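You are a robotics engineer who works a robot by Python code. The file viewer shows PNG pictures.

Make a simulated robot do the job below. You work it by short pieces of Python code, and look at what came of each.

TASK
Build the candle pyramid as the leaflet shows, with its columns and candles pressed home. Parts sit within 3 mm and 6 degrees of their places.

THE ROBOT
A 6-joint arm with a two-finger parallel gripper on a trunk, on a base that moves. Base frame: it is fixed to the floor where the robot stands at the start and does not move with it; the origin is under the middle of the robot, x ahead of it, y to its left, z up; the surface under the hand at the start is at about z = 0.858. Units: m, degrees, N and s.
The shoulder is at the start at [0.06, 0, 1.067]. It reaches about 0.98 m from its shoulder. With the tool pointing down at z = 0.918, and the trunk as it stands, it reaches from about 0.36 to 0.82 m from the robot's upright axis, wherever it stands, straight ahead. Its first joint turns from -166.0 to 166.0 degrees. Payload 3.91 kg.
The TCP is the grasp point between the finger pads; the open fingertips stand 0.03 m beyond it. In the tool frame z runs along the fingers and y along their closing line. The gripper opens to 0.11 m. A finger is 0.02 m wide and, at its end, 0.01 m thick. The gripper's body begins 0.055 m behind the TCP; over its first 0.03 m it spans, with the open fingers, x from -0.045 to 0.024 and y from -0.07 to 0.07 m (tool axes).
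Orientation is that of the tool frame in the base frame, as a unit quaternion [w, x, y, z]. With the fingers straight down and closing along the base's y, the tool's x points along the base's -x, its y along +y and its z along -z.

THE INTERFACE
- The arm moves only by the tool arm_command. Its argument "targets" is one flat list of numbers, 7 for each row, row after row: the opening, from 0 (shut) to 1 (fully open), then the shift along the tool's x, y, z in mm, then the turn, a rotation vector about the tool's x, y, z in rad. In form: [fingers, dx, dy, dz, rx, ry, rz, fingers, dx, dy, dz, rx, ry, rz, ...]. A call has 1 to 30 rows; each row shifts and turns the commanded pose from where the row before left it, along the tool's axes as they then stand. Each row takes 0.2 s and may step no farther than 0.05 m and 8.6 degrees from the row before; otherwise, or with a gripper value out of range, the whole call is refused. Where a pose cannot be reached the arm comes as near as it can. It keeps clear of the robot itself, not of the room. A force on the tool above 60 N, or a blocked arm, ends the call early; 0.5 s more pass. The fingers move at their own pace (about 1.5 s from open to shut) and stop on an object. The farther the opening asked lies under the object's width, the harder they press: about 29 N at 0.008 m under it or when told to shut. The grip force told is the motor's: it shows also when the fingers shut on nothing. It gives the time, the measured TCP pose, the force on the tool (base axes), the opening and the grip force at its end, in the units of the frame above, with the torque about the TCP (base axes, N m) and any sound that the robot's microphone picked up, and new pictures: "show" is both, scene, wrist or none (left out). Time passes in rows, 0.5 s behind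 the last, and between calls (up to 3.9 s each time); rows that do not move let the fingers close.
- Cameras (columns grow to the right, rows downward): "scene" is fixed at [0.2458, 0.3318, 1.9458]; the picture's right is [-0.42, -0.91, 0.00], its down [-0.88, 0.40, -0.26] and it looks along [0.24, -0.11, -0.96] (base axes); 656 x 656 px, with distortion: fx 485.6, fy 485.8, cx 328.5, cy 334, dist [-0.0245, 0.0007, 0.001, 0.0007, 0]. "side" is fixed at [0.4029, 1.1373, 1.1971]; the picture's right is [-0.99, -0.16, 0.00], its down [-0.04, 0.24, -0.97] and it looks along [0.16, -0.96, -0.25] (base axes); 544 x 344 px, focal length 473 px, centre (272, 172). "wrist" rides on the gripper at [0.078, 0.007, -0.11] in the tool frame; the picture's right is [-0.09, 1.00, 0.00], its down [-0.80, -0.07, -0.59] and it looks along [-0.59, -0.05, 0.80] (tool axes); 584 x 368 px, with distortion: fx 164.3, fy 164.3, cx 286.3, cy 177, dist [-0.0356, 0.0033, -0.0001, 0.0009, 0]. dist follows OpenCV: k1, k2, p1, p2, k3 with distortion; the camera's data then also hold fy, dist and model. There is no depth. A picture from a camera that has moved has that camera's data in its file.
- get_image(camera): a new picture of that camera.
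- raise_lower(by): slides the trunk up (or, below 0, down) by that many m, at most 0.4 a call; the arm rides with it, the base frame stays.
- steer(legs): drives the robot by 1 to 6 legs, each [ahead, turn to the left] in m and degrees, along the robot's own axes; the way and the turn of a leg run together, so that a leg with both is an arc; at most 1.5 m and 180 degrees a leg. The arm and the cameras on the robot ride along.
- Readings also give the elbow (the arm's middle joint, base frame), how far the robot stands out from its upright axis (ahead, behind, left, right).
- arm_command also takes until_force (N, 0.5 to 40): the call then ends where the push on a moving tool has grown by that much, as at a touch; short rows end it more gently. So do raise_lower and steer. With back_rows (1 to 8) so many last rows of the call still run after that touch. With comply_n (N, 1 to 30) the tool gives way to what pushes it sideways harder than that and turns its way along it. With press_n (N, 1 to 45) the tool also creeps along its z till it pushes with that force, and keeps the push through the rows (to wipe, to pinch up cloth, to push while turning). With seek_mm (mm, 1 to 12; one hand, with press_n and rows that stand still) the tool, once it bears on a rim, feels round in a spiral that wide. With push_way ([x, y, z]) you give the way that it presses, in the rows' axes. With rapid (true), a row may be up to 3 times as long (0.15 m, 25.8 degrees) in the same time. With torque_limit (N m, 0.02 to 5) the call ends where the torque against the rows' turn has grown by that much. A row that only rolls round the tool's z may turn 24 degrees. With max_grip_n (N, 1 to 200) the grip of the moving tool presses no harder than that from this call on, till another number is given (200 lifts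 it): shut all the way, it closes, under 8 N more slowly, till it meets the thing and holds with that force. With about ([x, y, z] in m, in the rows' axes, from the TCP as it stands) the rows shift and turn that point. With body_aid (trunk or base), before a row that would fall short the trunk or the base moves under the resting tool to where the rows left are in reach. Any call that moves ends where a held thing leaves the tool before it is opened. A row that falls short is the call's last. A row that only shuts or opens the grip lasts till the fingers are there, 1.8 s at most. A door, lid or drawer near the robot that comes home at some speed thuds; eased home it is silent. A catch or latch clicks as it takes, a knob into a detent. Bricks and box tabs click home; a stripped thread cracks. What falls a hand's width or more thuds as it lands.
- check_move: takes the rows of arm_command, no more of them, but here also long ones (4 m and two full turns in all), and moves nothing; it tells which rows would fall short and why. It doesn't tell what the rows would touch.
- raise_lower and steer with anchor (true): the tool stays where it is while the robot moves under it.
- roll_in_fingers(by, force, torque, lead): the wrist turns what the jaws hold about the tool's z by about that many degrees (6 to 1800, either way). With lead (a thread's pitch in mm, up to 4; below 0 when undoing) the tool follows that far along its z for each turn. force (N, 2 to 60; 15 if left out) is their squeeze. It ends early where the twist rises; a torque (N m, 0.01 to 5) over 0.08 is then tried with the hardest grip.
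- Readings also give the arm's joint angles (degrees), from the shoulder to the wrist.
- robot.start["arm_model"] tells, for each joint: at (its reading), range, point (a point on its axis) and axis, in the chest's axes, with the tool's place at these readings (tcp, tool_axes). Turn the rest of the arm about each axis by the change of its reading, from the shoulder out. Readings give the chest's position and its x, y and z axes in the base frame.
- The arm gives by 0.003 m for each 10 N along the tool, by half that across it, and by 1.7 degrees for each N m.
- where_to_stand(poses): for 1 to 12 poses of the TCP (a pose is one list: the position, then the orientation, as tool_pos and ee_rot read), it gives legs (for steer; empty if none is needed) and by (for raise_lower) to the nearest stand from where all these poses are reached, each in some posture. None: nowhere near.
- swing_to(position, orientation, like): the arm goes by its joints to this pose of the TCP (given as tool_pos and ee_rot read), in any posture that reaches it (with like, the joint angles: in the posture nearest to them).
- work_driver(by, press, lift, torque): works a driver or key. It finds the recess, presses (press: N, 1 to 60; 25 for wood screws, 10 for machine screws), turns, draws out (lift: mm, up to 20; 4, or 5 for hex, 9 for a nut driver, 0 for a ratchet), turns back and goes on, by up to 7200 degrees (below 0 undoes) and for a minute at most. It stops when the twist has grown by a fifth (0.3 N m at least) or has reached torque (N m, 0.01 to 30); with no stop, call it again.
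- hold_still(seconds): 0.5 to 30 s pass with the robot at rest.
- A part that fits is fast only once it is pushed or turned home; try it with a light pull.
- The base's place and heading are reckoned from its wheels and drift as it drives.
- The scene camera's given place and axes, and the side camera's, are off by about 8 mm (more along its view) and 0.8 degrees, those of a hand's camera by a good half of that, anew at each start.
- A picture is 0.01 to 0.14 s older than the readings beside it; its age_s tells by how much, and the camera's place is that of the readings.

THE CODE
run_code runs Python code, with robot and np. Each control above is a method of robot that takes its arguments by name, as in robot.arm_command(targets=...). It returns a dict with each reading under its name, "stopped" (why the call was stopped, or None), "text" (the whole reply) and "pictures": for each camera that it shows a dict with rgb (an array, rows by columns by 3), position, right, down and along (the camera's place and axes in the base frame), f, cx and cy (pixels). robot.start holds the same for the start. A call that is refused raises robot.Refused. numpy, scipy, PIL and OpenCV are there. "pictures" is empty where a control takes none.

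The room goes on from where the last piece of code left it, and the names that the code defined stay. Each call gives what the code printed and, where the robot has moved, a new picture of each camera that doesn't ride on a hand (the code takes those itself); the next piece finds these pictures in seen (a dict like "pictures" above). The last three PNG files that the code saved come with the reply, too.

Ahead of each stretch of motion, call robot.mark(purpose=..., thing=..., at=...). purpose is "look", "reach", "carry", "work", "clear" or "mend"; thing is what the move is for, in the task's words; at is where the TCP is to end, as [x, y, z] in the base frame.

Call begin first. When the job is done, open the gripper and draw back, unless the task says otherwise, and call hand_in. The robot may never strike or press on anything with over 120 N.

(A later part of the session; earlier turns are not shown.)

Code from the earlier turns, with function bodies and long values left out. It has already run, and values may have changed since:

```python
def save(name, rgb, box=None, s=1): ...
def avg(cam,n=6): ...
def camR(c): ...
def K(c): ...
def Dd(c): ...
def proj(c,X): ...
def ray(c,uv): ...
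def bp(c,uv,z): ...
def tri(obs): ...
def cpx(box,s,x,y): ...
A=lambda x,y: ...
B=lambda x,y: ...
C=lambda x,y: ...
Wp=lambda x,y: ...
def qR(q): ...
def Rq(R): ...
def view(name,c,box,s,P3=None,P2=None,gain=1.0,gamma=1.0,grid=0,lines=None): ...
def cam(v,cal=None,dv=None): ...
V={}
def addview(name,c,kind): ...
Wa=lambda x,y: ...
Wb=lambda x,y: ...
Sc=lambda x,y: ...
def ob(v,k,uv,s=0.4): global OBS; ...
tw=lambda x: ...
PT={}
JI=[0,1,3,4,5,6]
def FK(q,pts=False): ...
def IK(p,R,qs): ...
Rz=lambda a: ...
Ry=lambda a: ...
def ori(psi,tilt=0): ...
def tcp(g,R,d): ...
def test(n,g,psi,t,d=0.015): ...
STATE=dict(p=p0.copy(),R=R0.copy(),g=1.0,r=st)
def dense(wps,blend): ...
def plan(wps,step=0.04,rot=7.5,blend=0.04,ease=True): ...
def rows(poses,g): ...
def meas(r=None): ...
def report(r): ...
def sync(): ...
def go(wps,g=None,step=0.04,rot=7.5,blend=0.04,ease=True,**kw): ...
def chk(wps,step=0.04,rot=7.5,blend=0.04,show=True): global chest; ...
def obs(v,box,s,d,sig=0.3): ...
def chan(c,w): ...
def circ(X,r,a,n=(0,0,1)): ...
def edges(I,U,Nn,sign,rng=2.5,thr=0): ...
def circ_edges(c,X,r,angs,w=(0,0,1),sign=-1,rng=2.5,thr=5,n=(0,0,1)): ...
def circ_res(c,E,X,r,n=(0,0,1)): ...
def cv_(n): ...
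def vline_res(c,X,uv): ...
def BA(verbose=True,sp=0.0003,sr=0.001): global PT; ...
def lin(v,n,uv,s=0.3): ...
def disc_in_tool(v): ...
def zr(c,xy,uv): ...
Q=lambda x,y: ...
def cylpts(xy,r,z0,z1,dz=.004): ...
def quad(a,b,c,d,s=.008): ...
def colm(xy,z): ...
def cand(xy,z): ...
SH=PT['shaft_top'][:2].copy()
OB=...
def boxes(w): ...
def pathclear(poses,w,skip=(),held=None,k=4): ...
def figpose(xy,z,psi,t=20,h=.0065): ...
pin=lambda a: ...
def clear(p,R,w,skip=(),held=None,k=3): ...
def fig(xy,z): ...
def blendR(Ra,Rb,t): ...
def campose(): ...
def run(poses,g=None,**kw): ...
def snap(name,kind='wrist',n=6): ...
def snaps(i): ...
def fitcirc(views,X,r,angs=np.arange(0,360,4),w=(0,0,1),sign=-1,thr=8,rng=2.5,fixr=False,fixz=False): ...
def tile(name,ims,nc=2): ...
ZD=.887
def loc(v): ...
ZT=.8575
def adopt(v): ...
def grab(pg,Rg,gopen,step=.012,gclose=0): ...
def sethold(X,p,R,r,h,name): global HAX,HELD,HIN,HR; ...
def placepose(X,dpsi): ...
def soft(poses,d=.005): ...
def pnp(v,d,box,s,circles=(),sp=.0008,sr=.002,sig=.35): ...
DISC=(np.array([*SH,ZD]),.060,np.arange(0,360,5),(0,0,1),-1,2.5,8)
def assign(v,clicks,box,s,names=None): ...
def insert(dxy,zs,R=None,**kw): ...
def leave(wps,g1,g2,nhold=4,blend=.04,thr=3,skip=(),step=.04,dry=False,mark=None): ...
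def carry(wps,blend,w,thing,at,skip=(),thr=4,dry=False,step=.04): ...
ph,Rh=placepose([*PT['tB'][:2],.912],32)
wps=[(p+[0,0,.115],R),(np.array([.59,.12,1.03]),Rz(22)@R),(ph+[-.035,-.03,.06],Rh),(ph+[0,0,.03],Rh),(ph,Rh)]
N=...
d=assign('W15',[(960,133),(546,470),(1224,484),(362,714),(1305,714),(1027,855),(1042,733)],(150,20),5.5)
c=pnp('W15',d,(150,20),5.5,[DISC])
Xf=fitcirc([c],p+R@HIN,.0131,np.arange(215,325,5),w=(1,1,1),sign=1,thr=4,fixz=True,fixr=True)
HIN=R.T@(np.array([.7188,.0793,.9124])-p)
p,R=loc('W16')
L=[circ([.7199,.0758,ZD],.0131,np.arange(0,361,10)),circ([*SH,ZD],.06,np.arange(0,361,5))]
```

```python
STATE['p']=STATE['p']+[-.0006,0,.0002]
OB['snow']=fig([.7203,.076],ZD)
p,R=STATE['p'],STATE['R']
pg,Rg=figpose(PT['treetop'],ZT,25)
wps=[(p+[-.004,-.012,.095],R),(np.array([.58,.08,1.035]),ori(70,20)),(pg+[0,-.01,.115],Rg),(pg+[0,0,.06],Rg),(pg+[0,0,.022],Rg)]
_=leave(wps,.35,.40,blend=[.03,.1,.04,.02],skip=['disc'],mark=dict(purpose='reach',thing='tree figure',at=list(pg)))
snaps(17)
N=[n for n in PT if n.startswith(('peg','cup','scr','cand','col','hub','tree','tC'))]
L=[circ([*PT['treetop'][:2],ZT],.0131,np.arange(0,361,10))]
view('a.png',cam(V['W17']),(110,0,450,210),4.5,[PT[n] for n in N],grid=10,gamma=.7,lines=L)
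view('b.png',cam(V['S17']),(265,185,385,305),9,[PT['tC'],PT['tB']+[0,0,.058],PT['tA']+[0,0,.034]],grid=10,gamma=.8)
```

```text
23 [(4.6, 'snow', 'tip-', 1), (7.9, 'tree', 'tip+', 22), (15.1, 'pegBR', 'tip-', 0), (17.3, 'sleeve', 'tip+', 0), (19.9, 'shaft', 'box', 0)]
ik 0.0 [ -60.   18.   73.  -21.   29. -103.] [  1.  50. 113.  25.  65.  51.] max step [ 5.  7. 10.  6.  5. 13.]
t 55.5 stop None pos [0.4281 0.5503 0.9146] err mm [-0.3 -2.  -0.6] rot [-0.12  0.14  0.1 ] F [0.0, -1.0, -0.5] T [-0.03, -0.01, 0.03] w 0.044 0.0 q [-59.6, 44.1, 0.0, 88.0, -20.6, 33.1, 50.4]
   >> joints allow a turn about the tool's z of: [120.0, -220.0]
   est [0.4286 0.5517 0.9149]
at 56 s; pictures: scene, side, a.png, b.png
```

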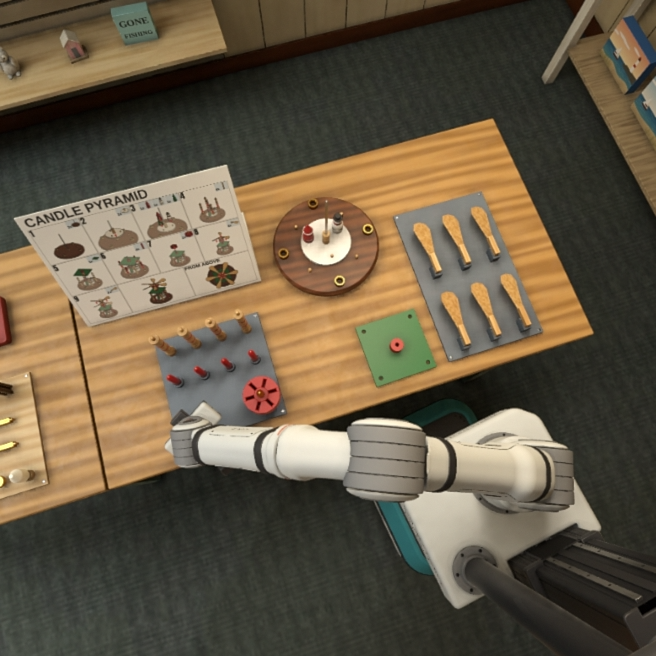

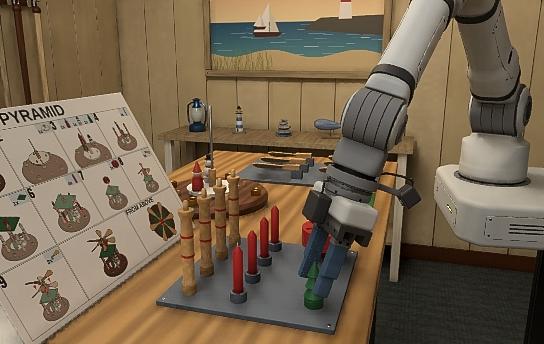

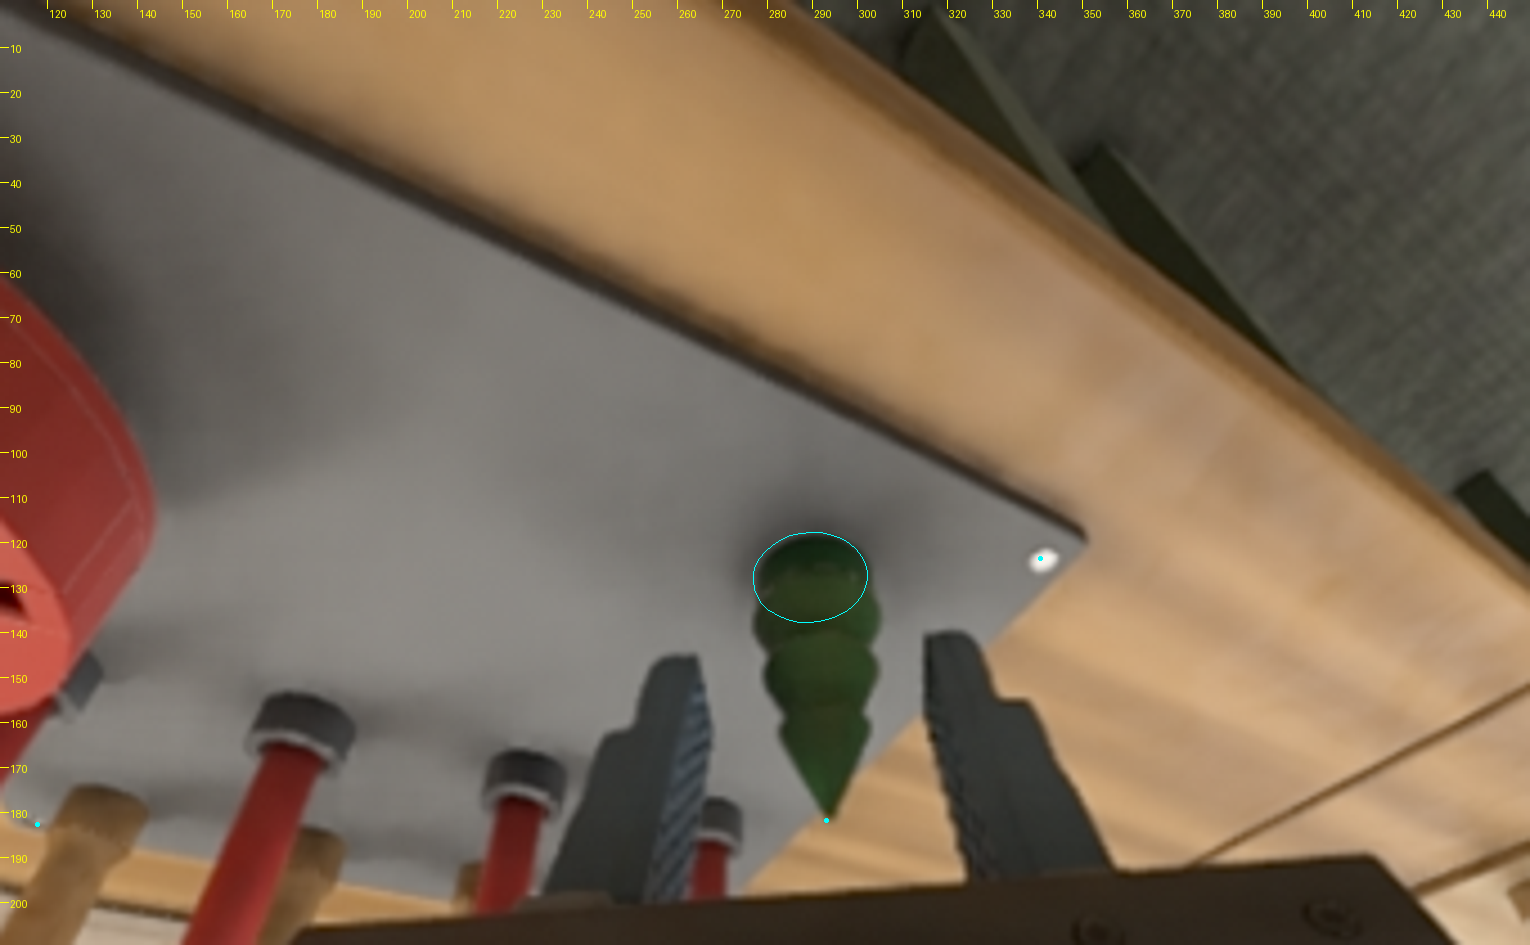

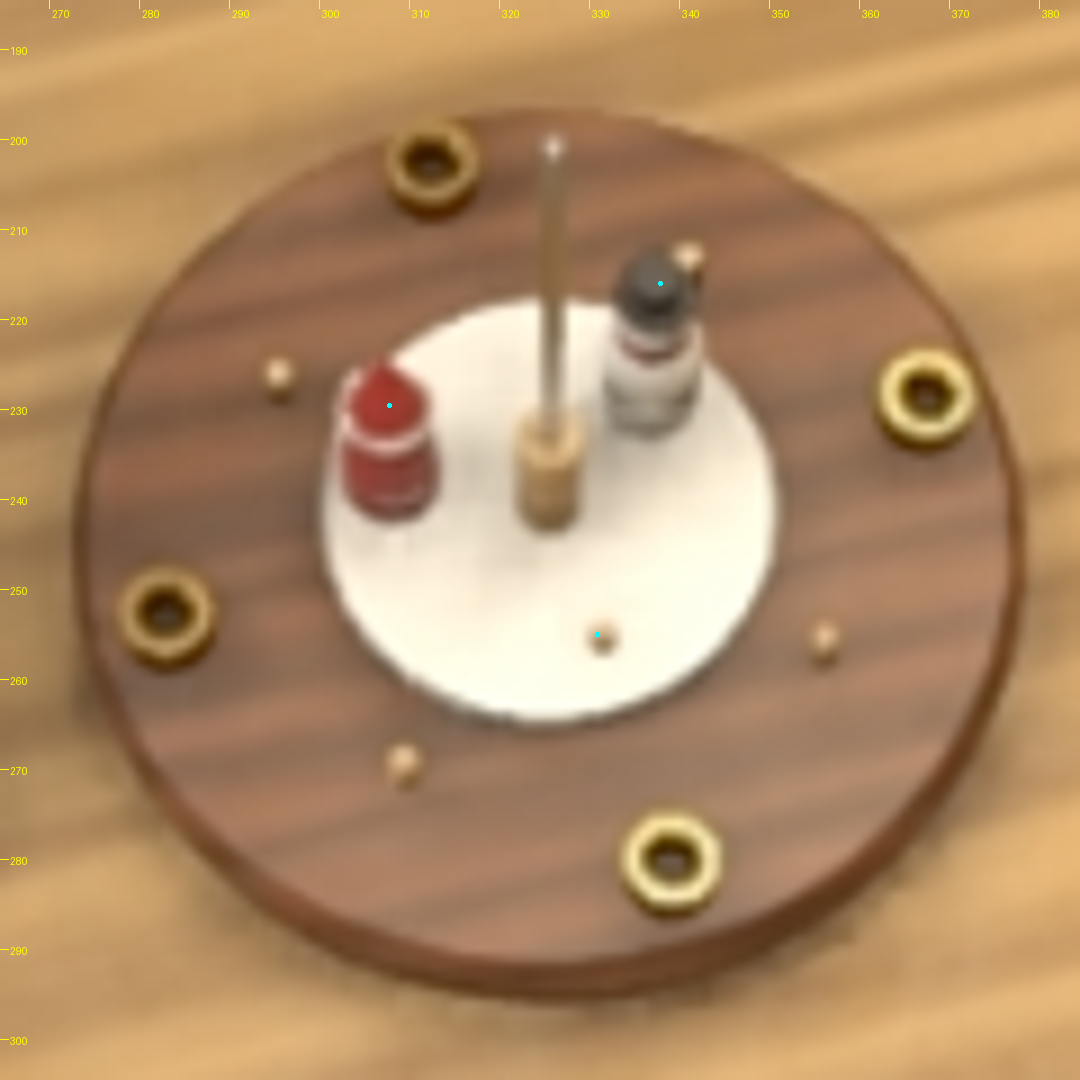

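```python
pnp('W17',dict(scrA=(1043,560),treetop=(830,819)),(110,0),4.5,sp=.0006,sr=.001);adopt('W17')
pg,Rg=figpose(PT['treetop'],ZT,25)
grab(pg,Rg,.40)
snaps(18)
L=[circ([*PT['treetop'][:2],ZT],.0131,np.arange(0,361,10))]
view('a.png',cam(V['W18']),(230,100,380,210),9,[PT[n] for n in N],grid=10,gamma=.6,lines=L)
view('b.png',cam(V['D18']),(285,245,355,320),12,[PT['treetop']],grid=10,gamma=.7,lines=L)
```

```text
W17 dv [ 0.05 -0.57  0.14] [-0.01  0.    0.  ] {'scrA': [-0.1, -0.4], 'treetop': [-0.0, 0.3]} []
t 57.6 stop None pos [0.4279 0.5533 0.8928] err mm [-0.5  1.  -0.4] rot [-0.06  0.17 -0.25] F [0.0, 0.5, 0.5] T [0.0, -0.04, 0.01] w 0.0266 29.2 q [-59.8, 46.2, 0.0, 88.0, -22.0, 31.3, 52.4]
   >> joints allow a turn about the tool's z of: [120.0, -220.0]
   est [0.4284 0.5527 0.8931]
at 58 s; pictures: scene, side, a.png, b.png
```

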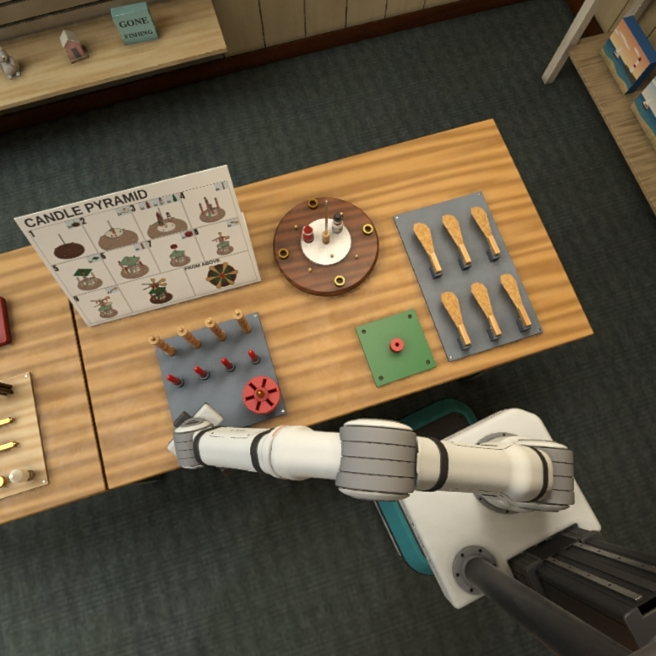

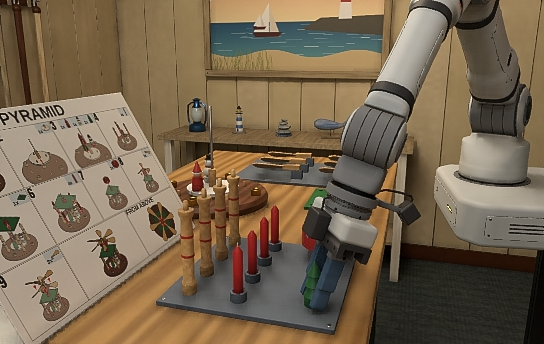

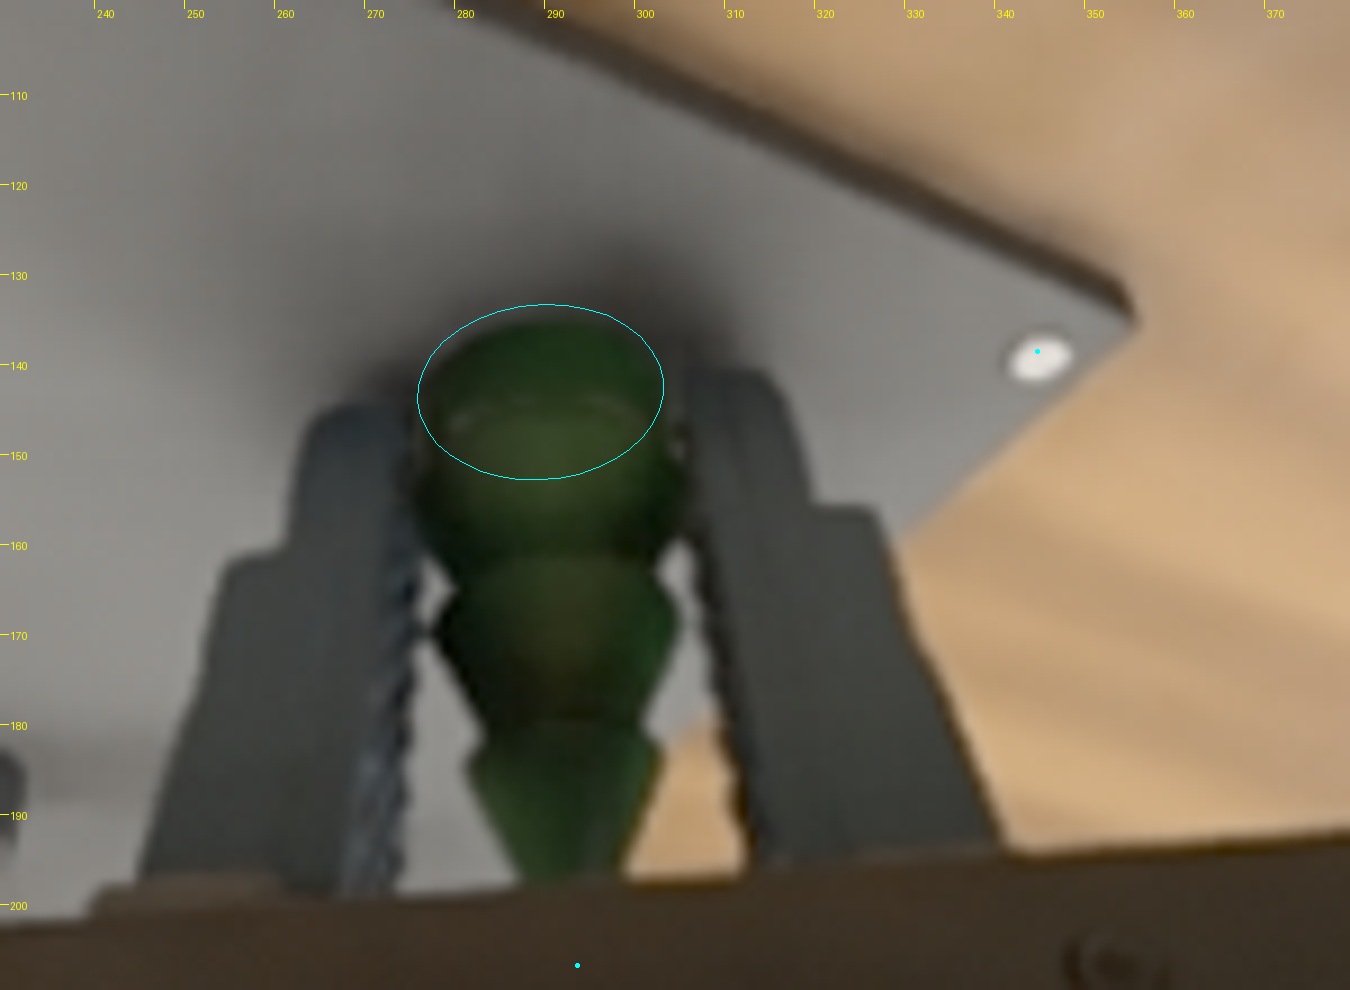

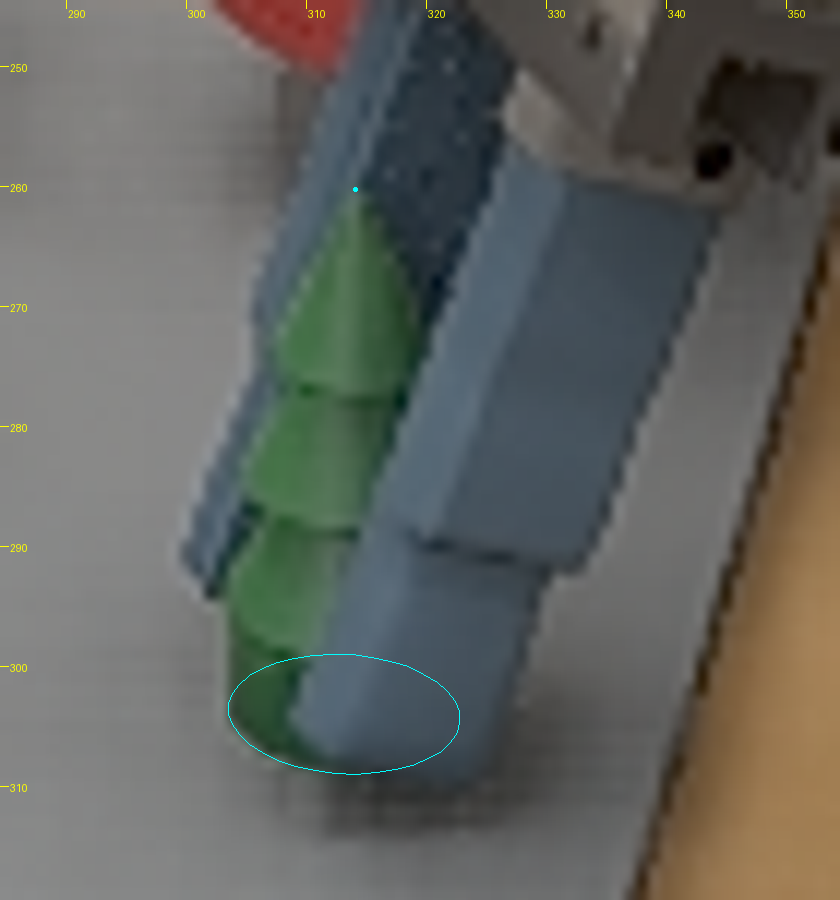

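```python
pnp('W18',dict(scrA=(1041,359)),(230,100),9,sp=.0005,sr=.001);adopt('W18');p,R=loc('W18')
sethold([*PT['treetop'][:2],ZT],p,R,.014,.07,'tree')
tC=PT['tC']+[0,-.0008,0]
ph,Rh=placepose([*tC[:2],.912],-35)
wps=[(p+[0,0,.115],R),(ph+[-.06,.04,.075],Rh),(ph+[0,0,.03],Rh),(ph,Rh)]
if carry(wps,[.04,.08,.02],.026,'tree figure',ph-[0,0,.025]):
    snaps(19)
    N=[n for n in PT if n.startswith(('peg','cup','scr','tC','rh','bs'))]
    p,R=loc('W19');L=[circ(p+R@HIN,.0131,np.arange(0,361,10)),circ([*SH,ZD],.06,np.arange(0,361,5))]
    view('a.png',cam(V['W19']),(150,20,430,210),5.5,[PT[n] for n in N],grid=10,gamma=.7,lines=L)
    view('b.png',cam(V['D19']),(180,130,270,210),12,[PT['tC']],grid=10,gamma=.7,lines=L)
```

```text
W18 dv [-0.19 -0.3  -0.5 ] [-0.01  0.    0.  ] {'scrA': [-0.1, -0.2]} []
in hand [ 0.0049 -0.0002  0.0356]
19 [(20.5, 'sleeve', 'held', 17), (23.1, 'shaft', 'box', 17), (25.0, 'disc', 'held', 18), (34.6, 'cand4', 'held', 8), (37.0, 'santa', 'tip+', 18), (39.5, 'cand3', 'held', 7)]
ik 0.0 [-60.  22.  86. -22.  27.  38.] [-14.  46. 108. -16.  41.  52.] max step [4. 4. 4. 2. 4. 3.]
t 61.9 stop None pos [0.6533 0.1192 0.9455] err mm [-0.5 -0.7 -1.6] rot [0.   0.19 0.29] F [-0.4, 0.3, -0.5] T [0.0, -0.02, 0.02] w 0.0266 28.7 q [-14.1, 34.0, 0.0, 101.6, -17.8, 27.3, 38.6]
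   >> joints allow a turn about the tool's z of: [130.0, -210.0]
   est [0.6535 0.1198 0.9467]
at 62 s; pictures: scene, side, a.png, b.png
```

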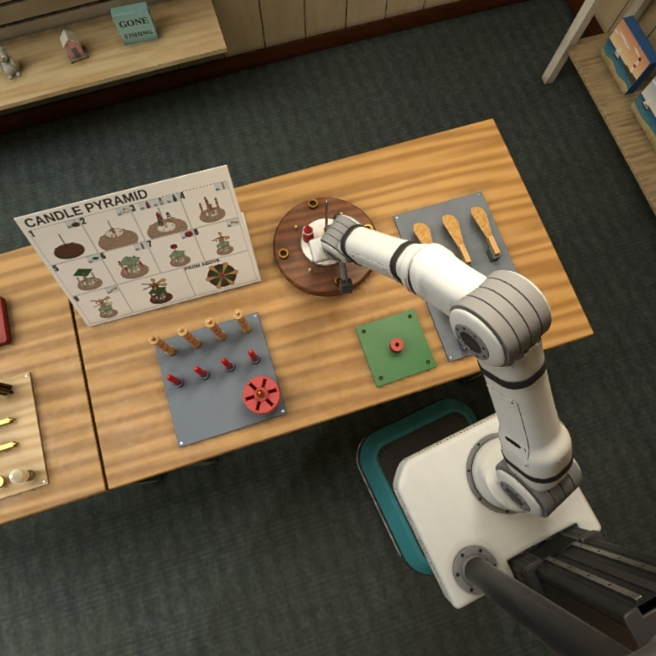

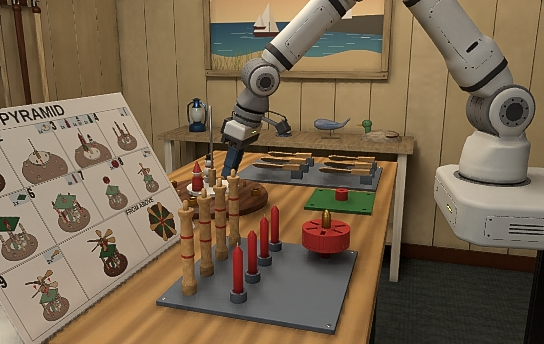

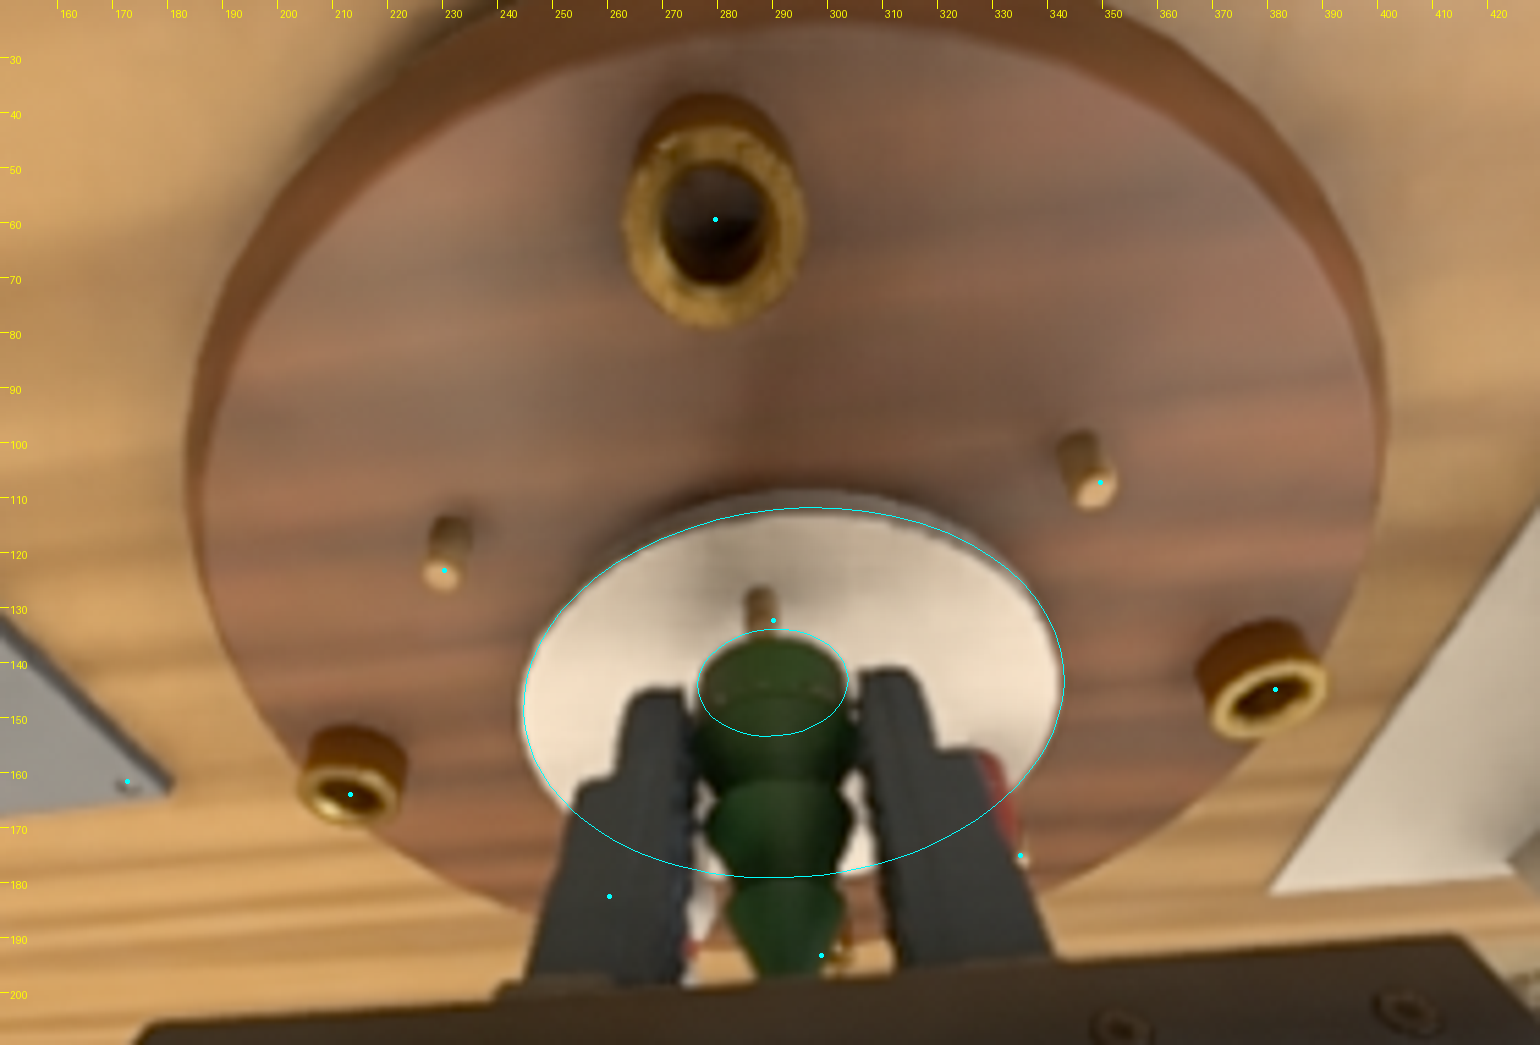

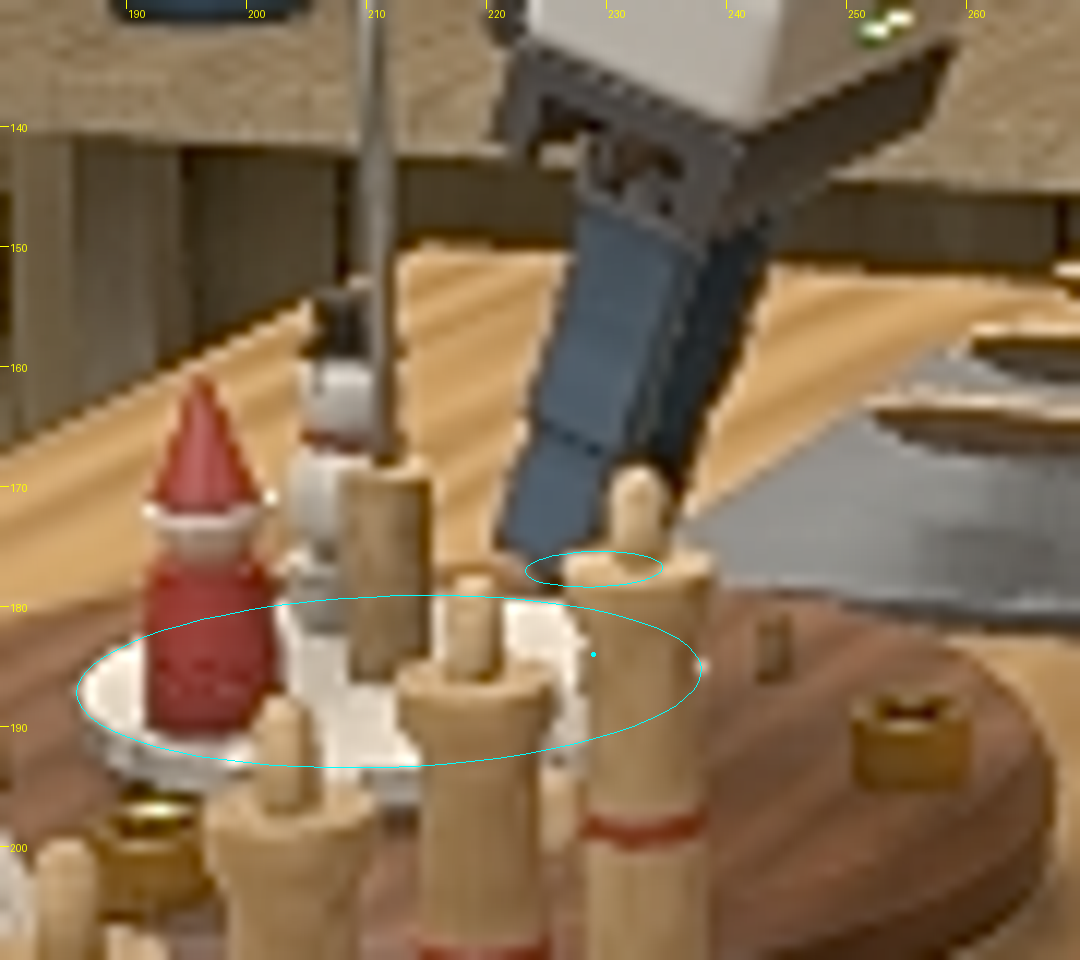

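```python
d=assign('W19',[(714,229),(442,575),(1096,489),(350,799),(1269,698),(127,787)],(150,20),5.5)
c=pnp('W19',d,(150,20),5.5,[DISC]);adopt('W19');p,R=loc('W19');obs('W19',(150,20),5.5,d,.35)
Xf=fitcirc([c],p+R@HIN,.0131,np.arange(115,225,5),w=(1,1,1),sign=1,thr=4,fixz=True,fixr=True)
print('foot',p+R@HIN,Xf,'pin',PT['tC'],proj(c,[*PT['tC'][:2],.89]))
L=[circ([*PT['tC'][:2],ZD],.003,np.arange(0,361,20)),circ(p+R@HIN,.0131,np.arange(0,361,10))]
view('a.png',c,(265,115,315,160),20,[PT['tC']],grid=5,gamma=.8,lines=L)
```

```text
W19 dv [-0.81  0.96 -0.24] [0.03 0.14 0.07] {'cupfront': [-0.5, 0.2], 'pegFR': [0.1, 0.3], 'pegFL': [-0.2, 0.2], 'cupright': [-0.3, -0.1], 'cupleft': [0.1, -0.5], 'bs3': [-0.1, -0.3]} [(50, 0.14)]
foot [0.66   0.1195 0.9113] (array([0.6613, 0.1189, 0.9113]), np.float64(0.013100020085638677), [(22, 0.06)]) pin [0.6612 0.1194 0.8948] [[289.2068 130.235 ]]
at 62 s; pictures: a.png
```

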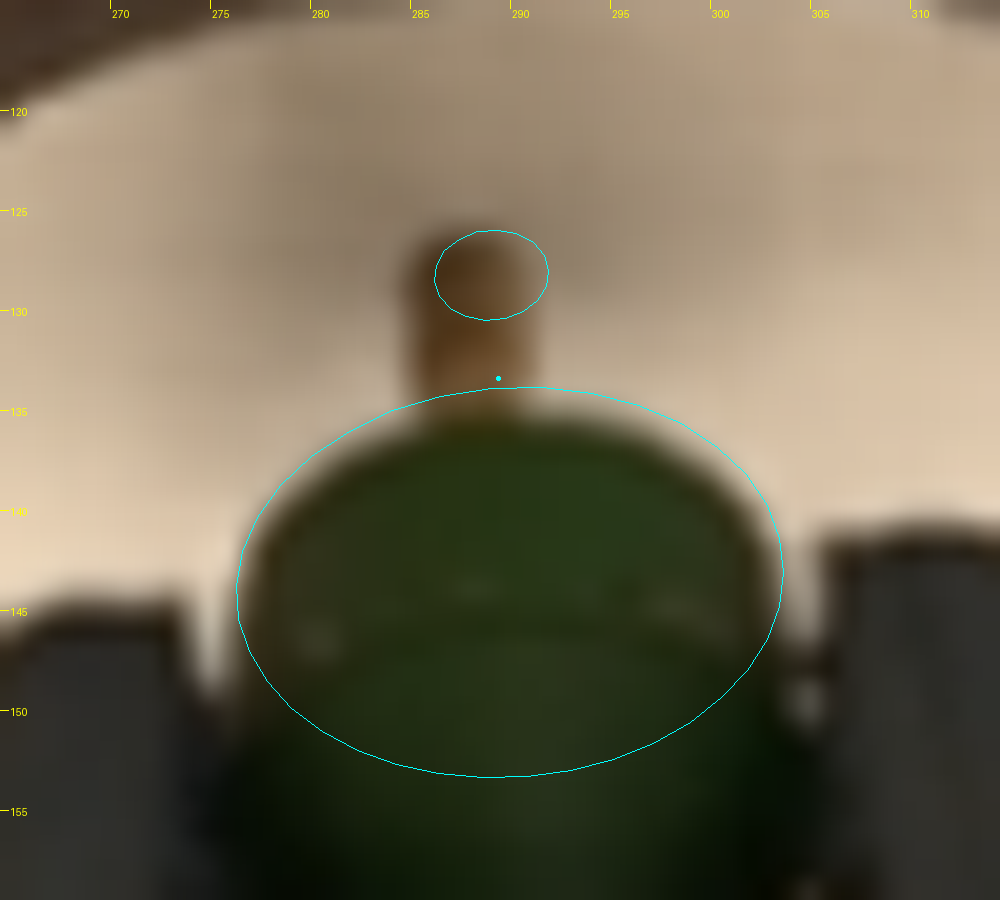

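```python
HIN=R.T@(np.array([.6610,.1190,.9113])-p)
insert([0,-.0008],[.004,.009,.013,.016,.019,.022,.025,.028,.030],until_force=6,comply_n=2)
snaps(20);p,R=loc('W20');print(p+R@HIN)
L=[circ([.661,.1182,ZD],.0131,np.arange(0,361,10)),circ([*SH,ZD],.06,np.arange(0,361,5))]
view('a.png',cam(V['W20']),(150,20,430,210),5.5,[PT[n] for n in N],grid=10,gamma=.7,lines=L)
view('b.png',cam(V['D20']),(170,160,250,305),8,None,grid=10,gamma=.8)
```

```text
t 64.4 stop stopped in row 9: the force on the tool changed by as much as was asked; the commanded pose now lies on the row's line, as far along as the tool got pos [0.6545 0.119  0.9201] err mm [ 1.8 -1.   3.7] rot [-0.1  -0.36 -0.11] F [0.4, -0.4, -0.3] T [0.02, 0.0, 0.01] w 0.0266 29.4 q [-14.1, 36.4, 0.0, 102.3, -20.3, 24.2, 41.3]
   >> joints allow a turn about the tool's z of: [130.0, -210.0] | stopped in row 9: the force on the tool changed by as much as was asked; the commanded pose now lies on the row's line, as far along as the tool got
   est [0.6544 0.1199 0.9204]
   went down 26.0 mm, xy [ 1.7 -0.9]
[0.6629 0.1181 0.8853]
at 64 s; pictures: scene, side, a.png, b.png
```

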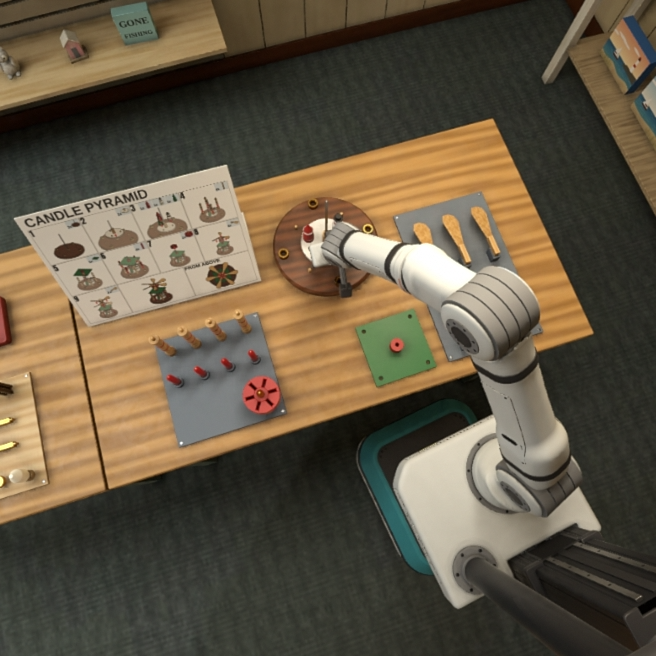

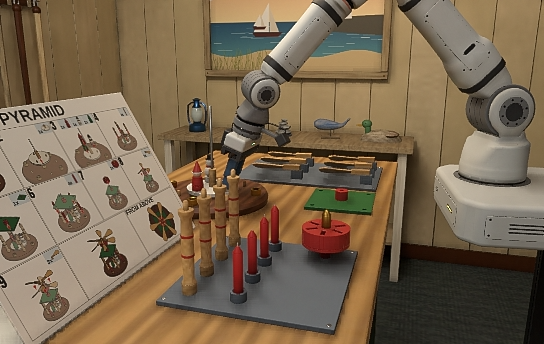

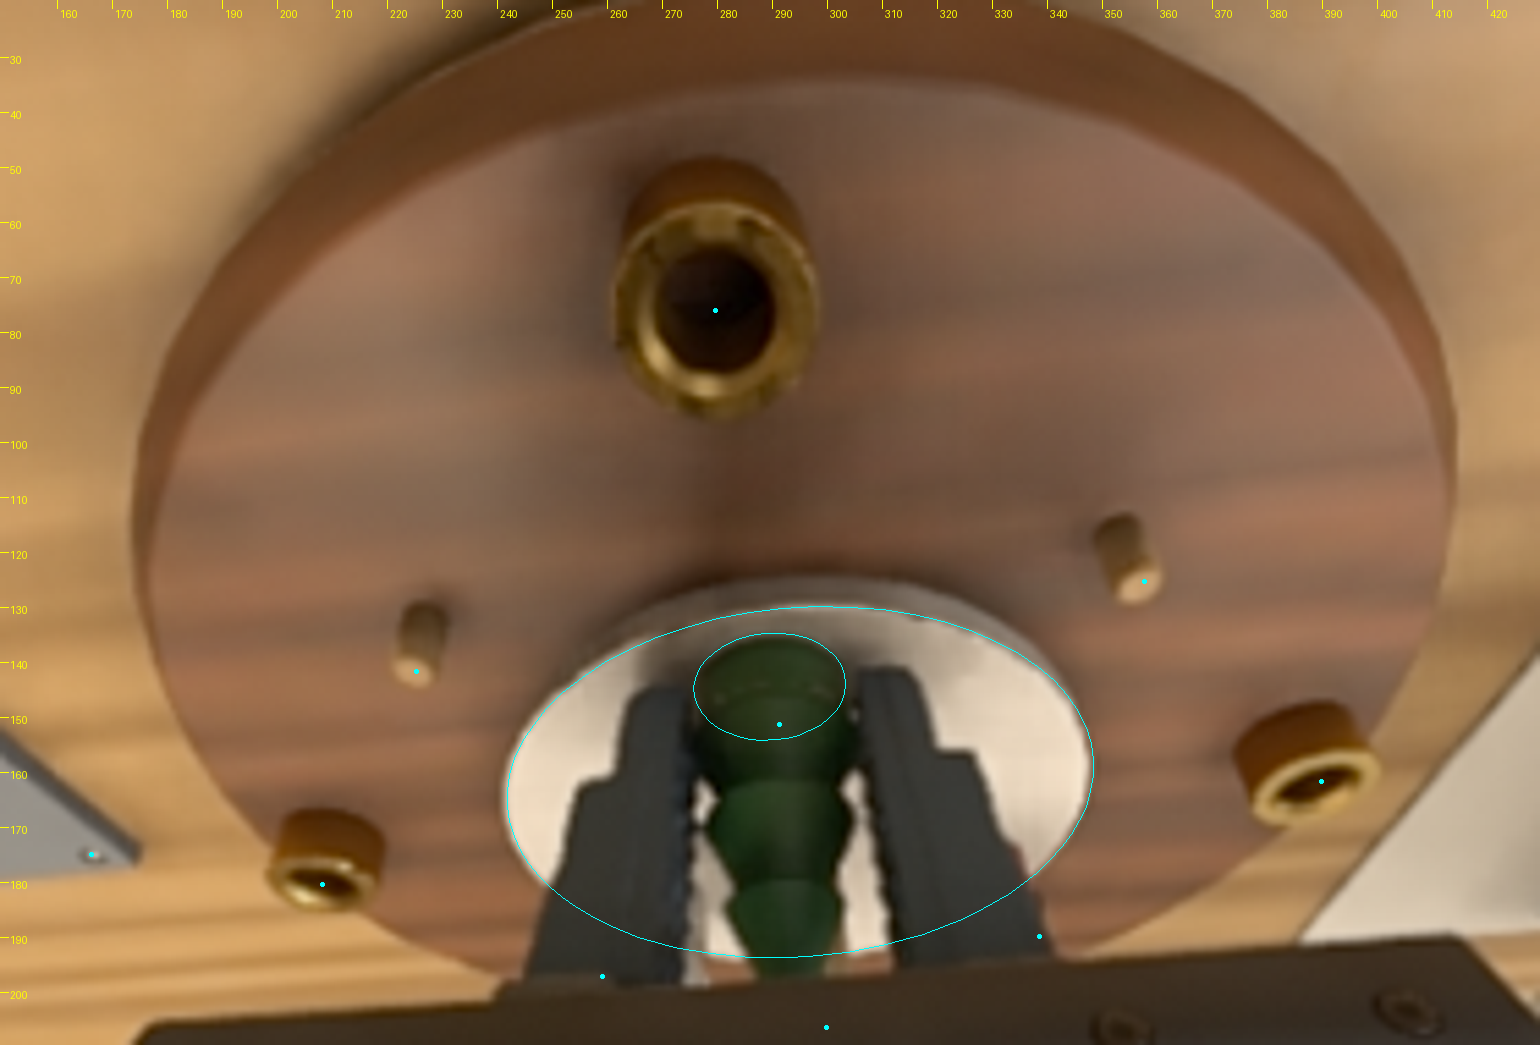

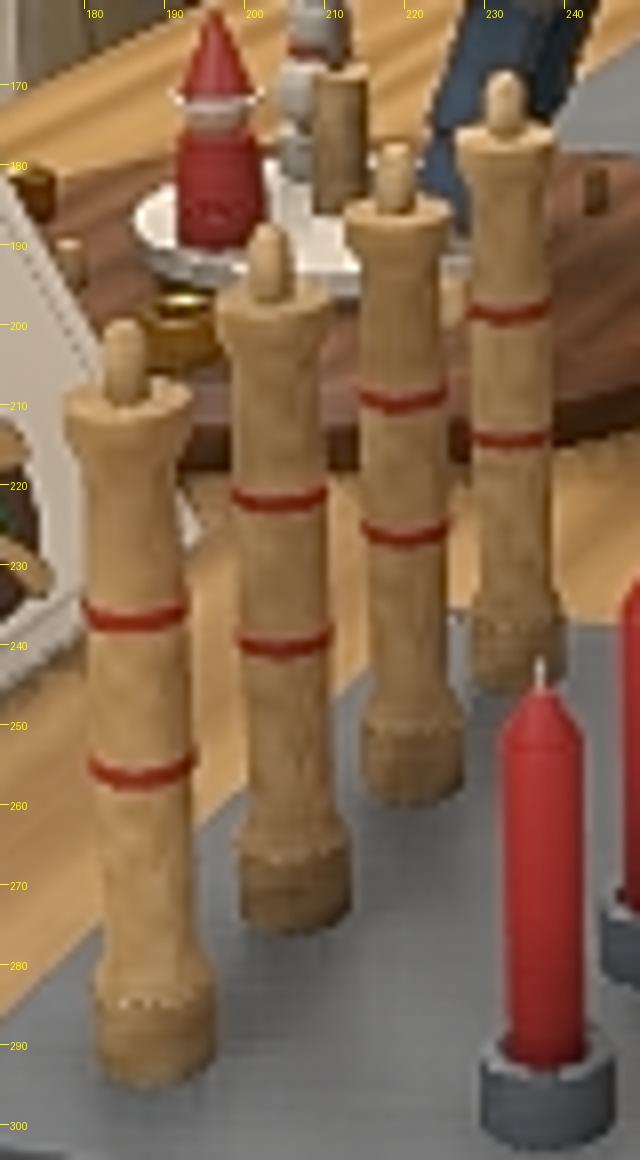

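```python
pnp('W20',assign('W20',[(716,311),(414,672),(1138,584),(323,888),(1316,788)],(150,20),5.5),(150,20),5.5,[DISC]);adopt('W20')
OB['tree']=fig([.6612,.1182],ZD)
for i in range(1,5): OB['col%d'%i]=colm(PT['col%dtop'%i],ZT)
ZCAP=.979
def colpose(xy,psi,t=10):
    R=ori(psi,t);return np.array([xy[0],xy[1],ZCAP])-R@np.array([0,0,.015]),R
p,R=STATE['p'],STATE['R']
pg,Rg=colpose(PT['col4top'],25)
wps=[(p+[-.014,.002,.095],R),(pg+[-.01,-.06,.075],ori(15,12)),(pg+[0,0,.06],Rg),(pg+[0,0,.02],Rg)]
_=leave(wps,.35,.37,blend=[.03,.05,.03],skip=['disc'],mark=dict(purpose='reach',thing='column',at=list(pg)))
snaps(21)
N=[n for n in PT if n.startswith(('peg','cup','scr','cand','col','hub'))]
L=[circ([*PT['col4top'][:2],z],.0105,np.arange(0,361,10)) for z in(ZT,.9815)]
view('a.png',cam(V['W21']),(110,0,450,210),4.5,[PT[n] for n in N],grid=10,gamma=.7,lines=L)
view('b.png',cam(V['S21']),(265,185,385,305),9,[PT['tC']+[0,0,.057],PT['tB']+[0,0,.058],PT['tA']+[0,0,.034]],grid=10,gamma=.8)
```

```text
W20 dv [-0.11  0.73  0.51] [0.   0.4  0.08] {'cupfront': [-0.9, 0.0], 'pegFR': [0.0, -0.3], 'pegFL': [-0.0, -0.3], 'cupright': [-0.5, -0.6], 'cupleft': [0.0, -0.9]} [(50, 0.15)]
13 [(4.0, 'tree', 'tip-', 0), (9.4, 'col4', 'tip-', 12), (17.5, 'col3', 'tip+', 12), (22.5, 'shaft', 'box', 0), (25.1, 'sleeve', 'tip+', 0)]
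ik 0.0 [-36.  26.  82. -19.  25.  12.] [-14.  37. 102.  -2.  54.  41.] max step [3. 4. 5. 2. 4. 4.]
t 67.8 stop None pos [0.5878 0.3687 1.0123] err mm [ 0.7  0.9 -1.5] rot [ 0.07 -0.21 -0.06] F [0.5, 0.0, 0.2] T [0.0, 0.02, 0.0] w 0.0406 0.1 q [-35.6, 36.4, 0.0, 83.5, -2.5, 50.1, 12.1]
   >> joints allow a turn about the tool's z of: [160.0, -180.0]
   est [0.5873 0.3684 1.0132]
at 68 s; pictures: scene, side, a.png, b.png
```

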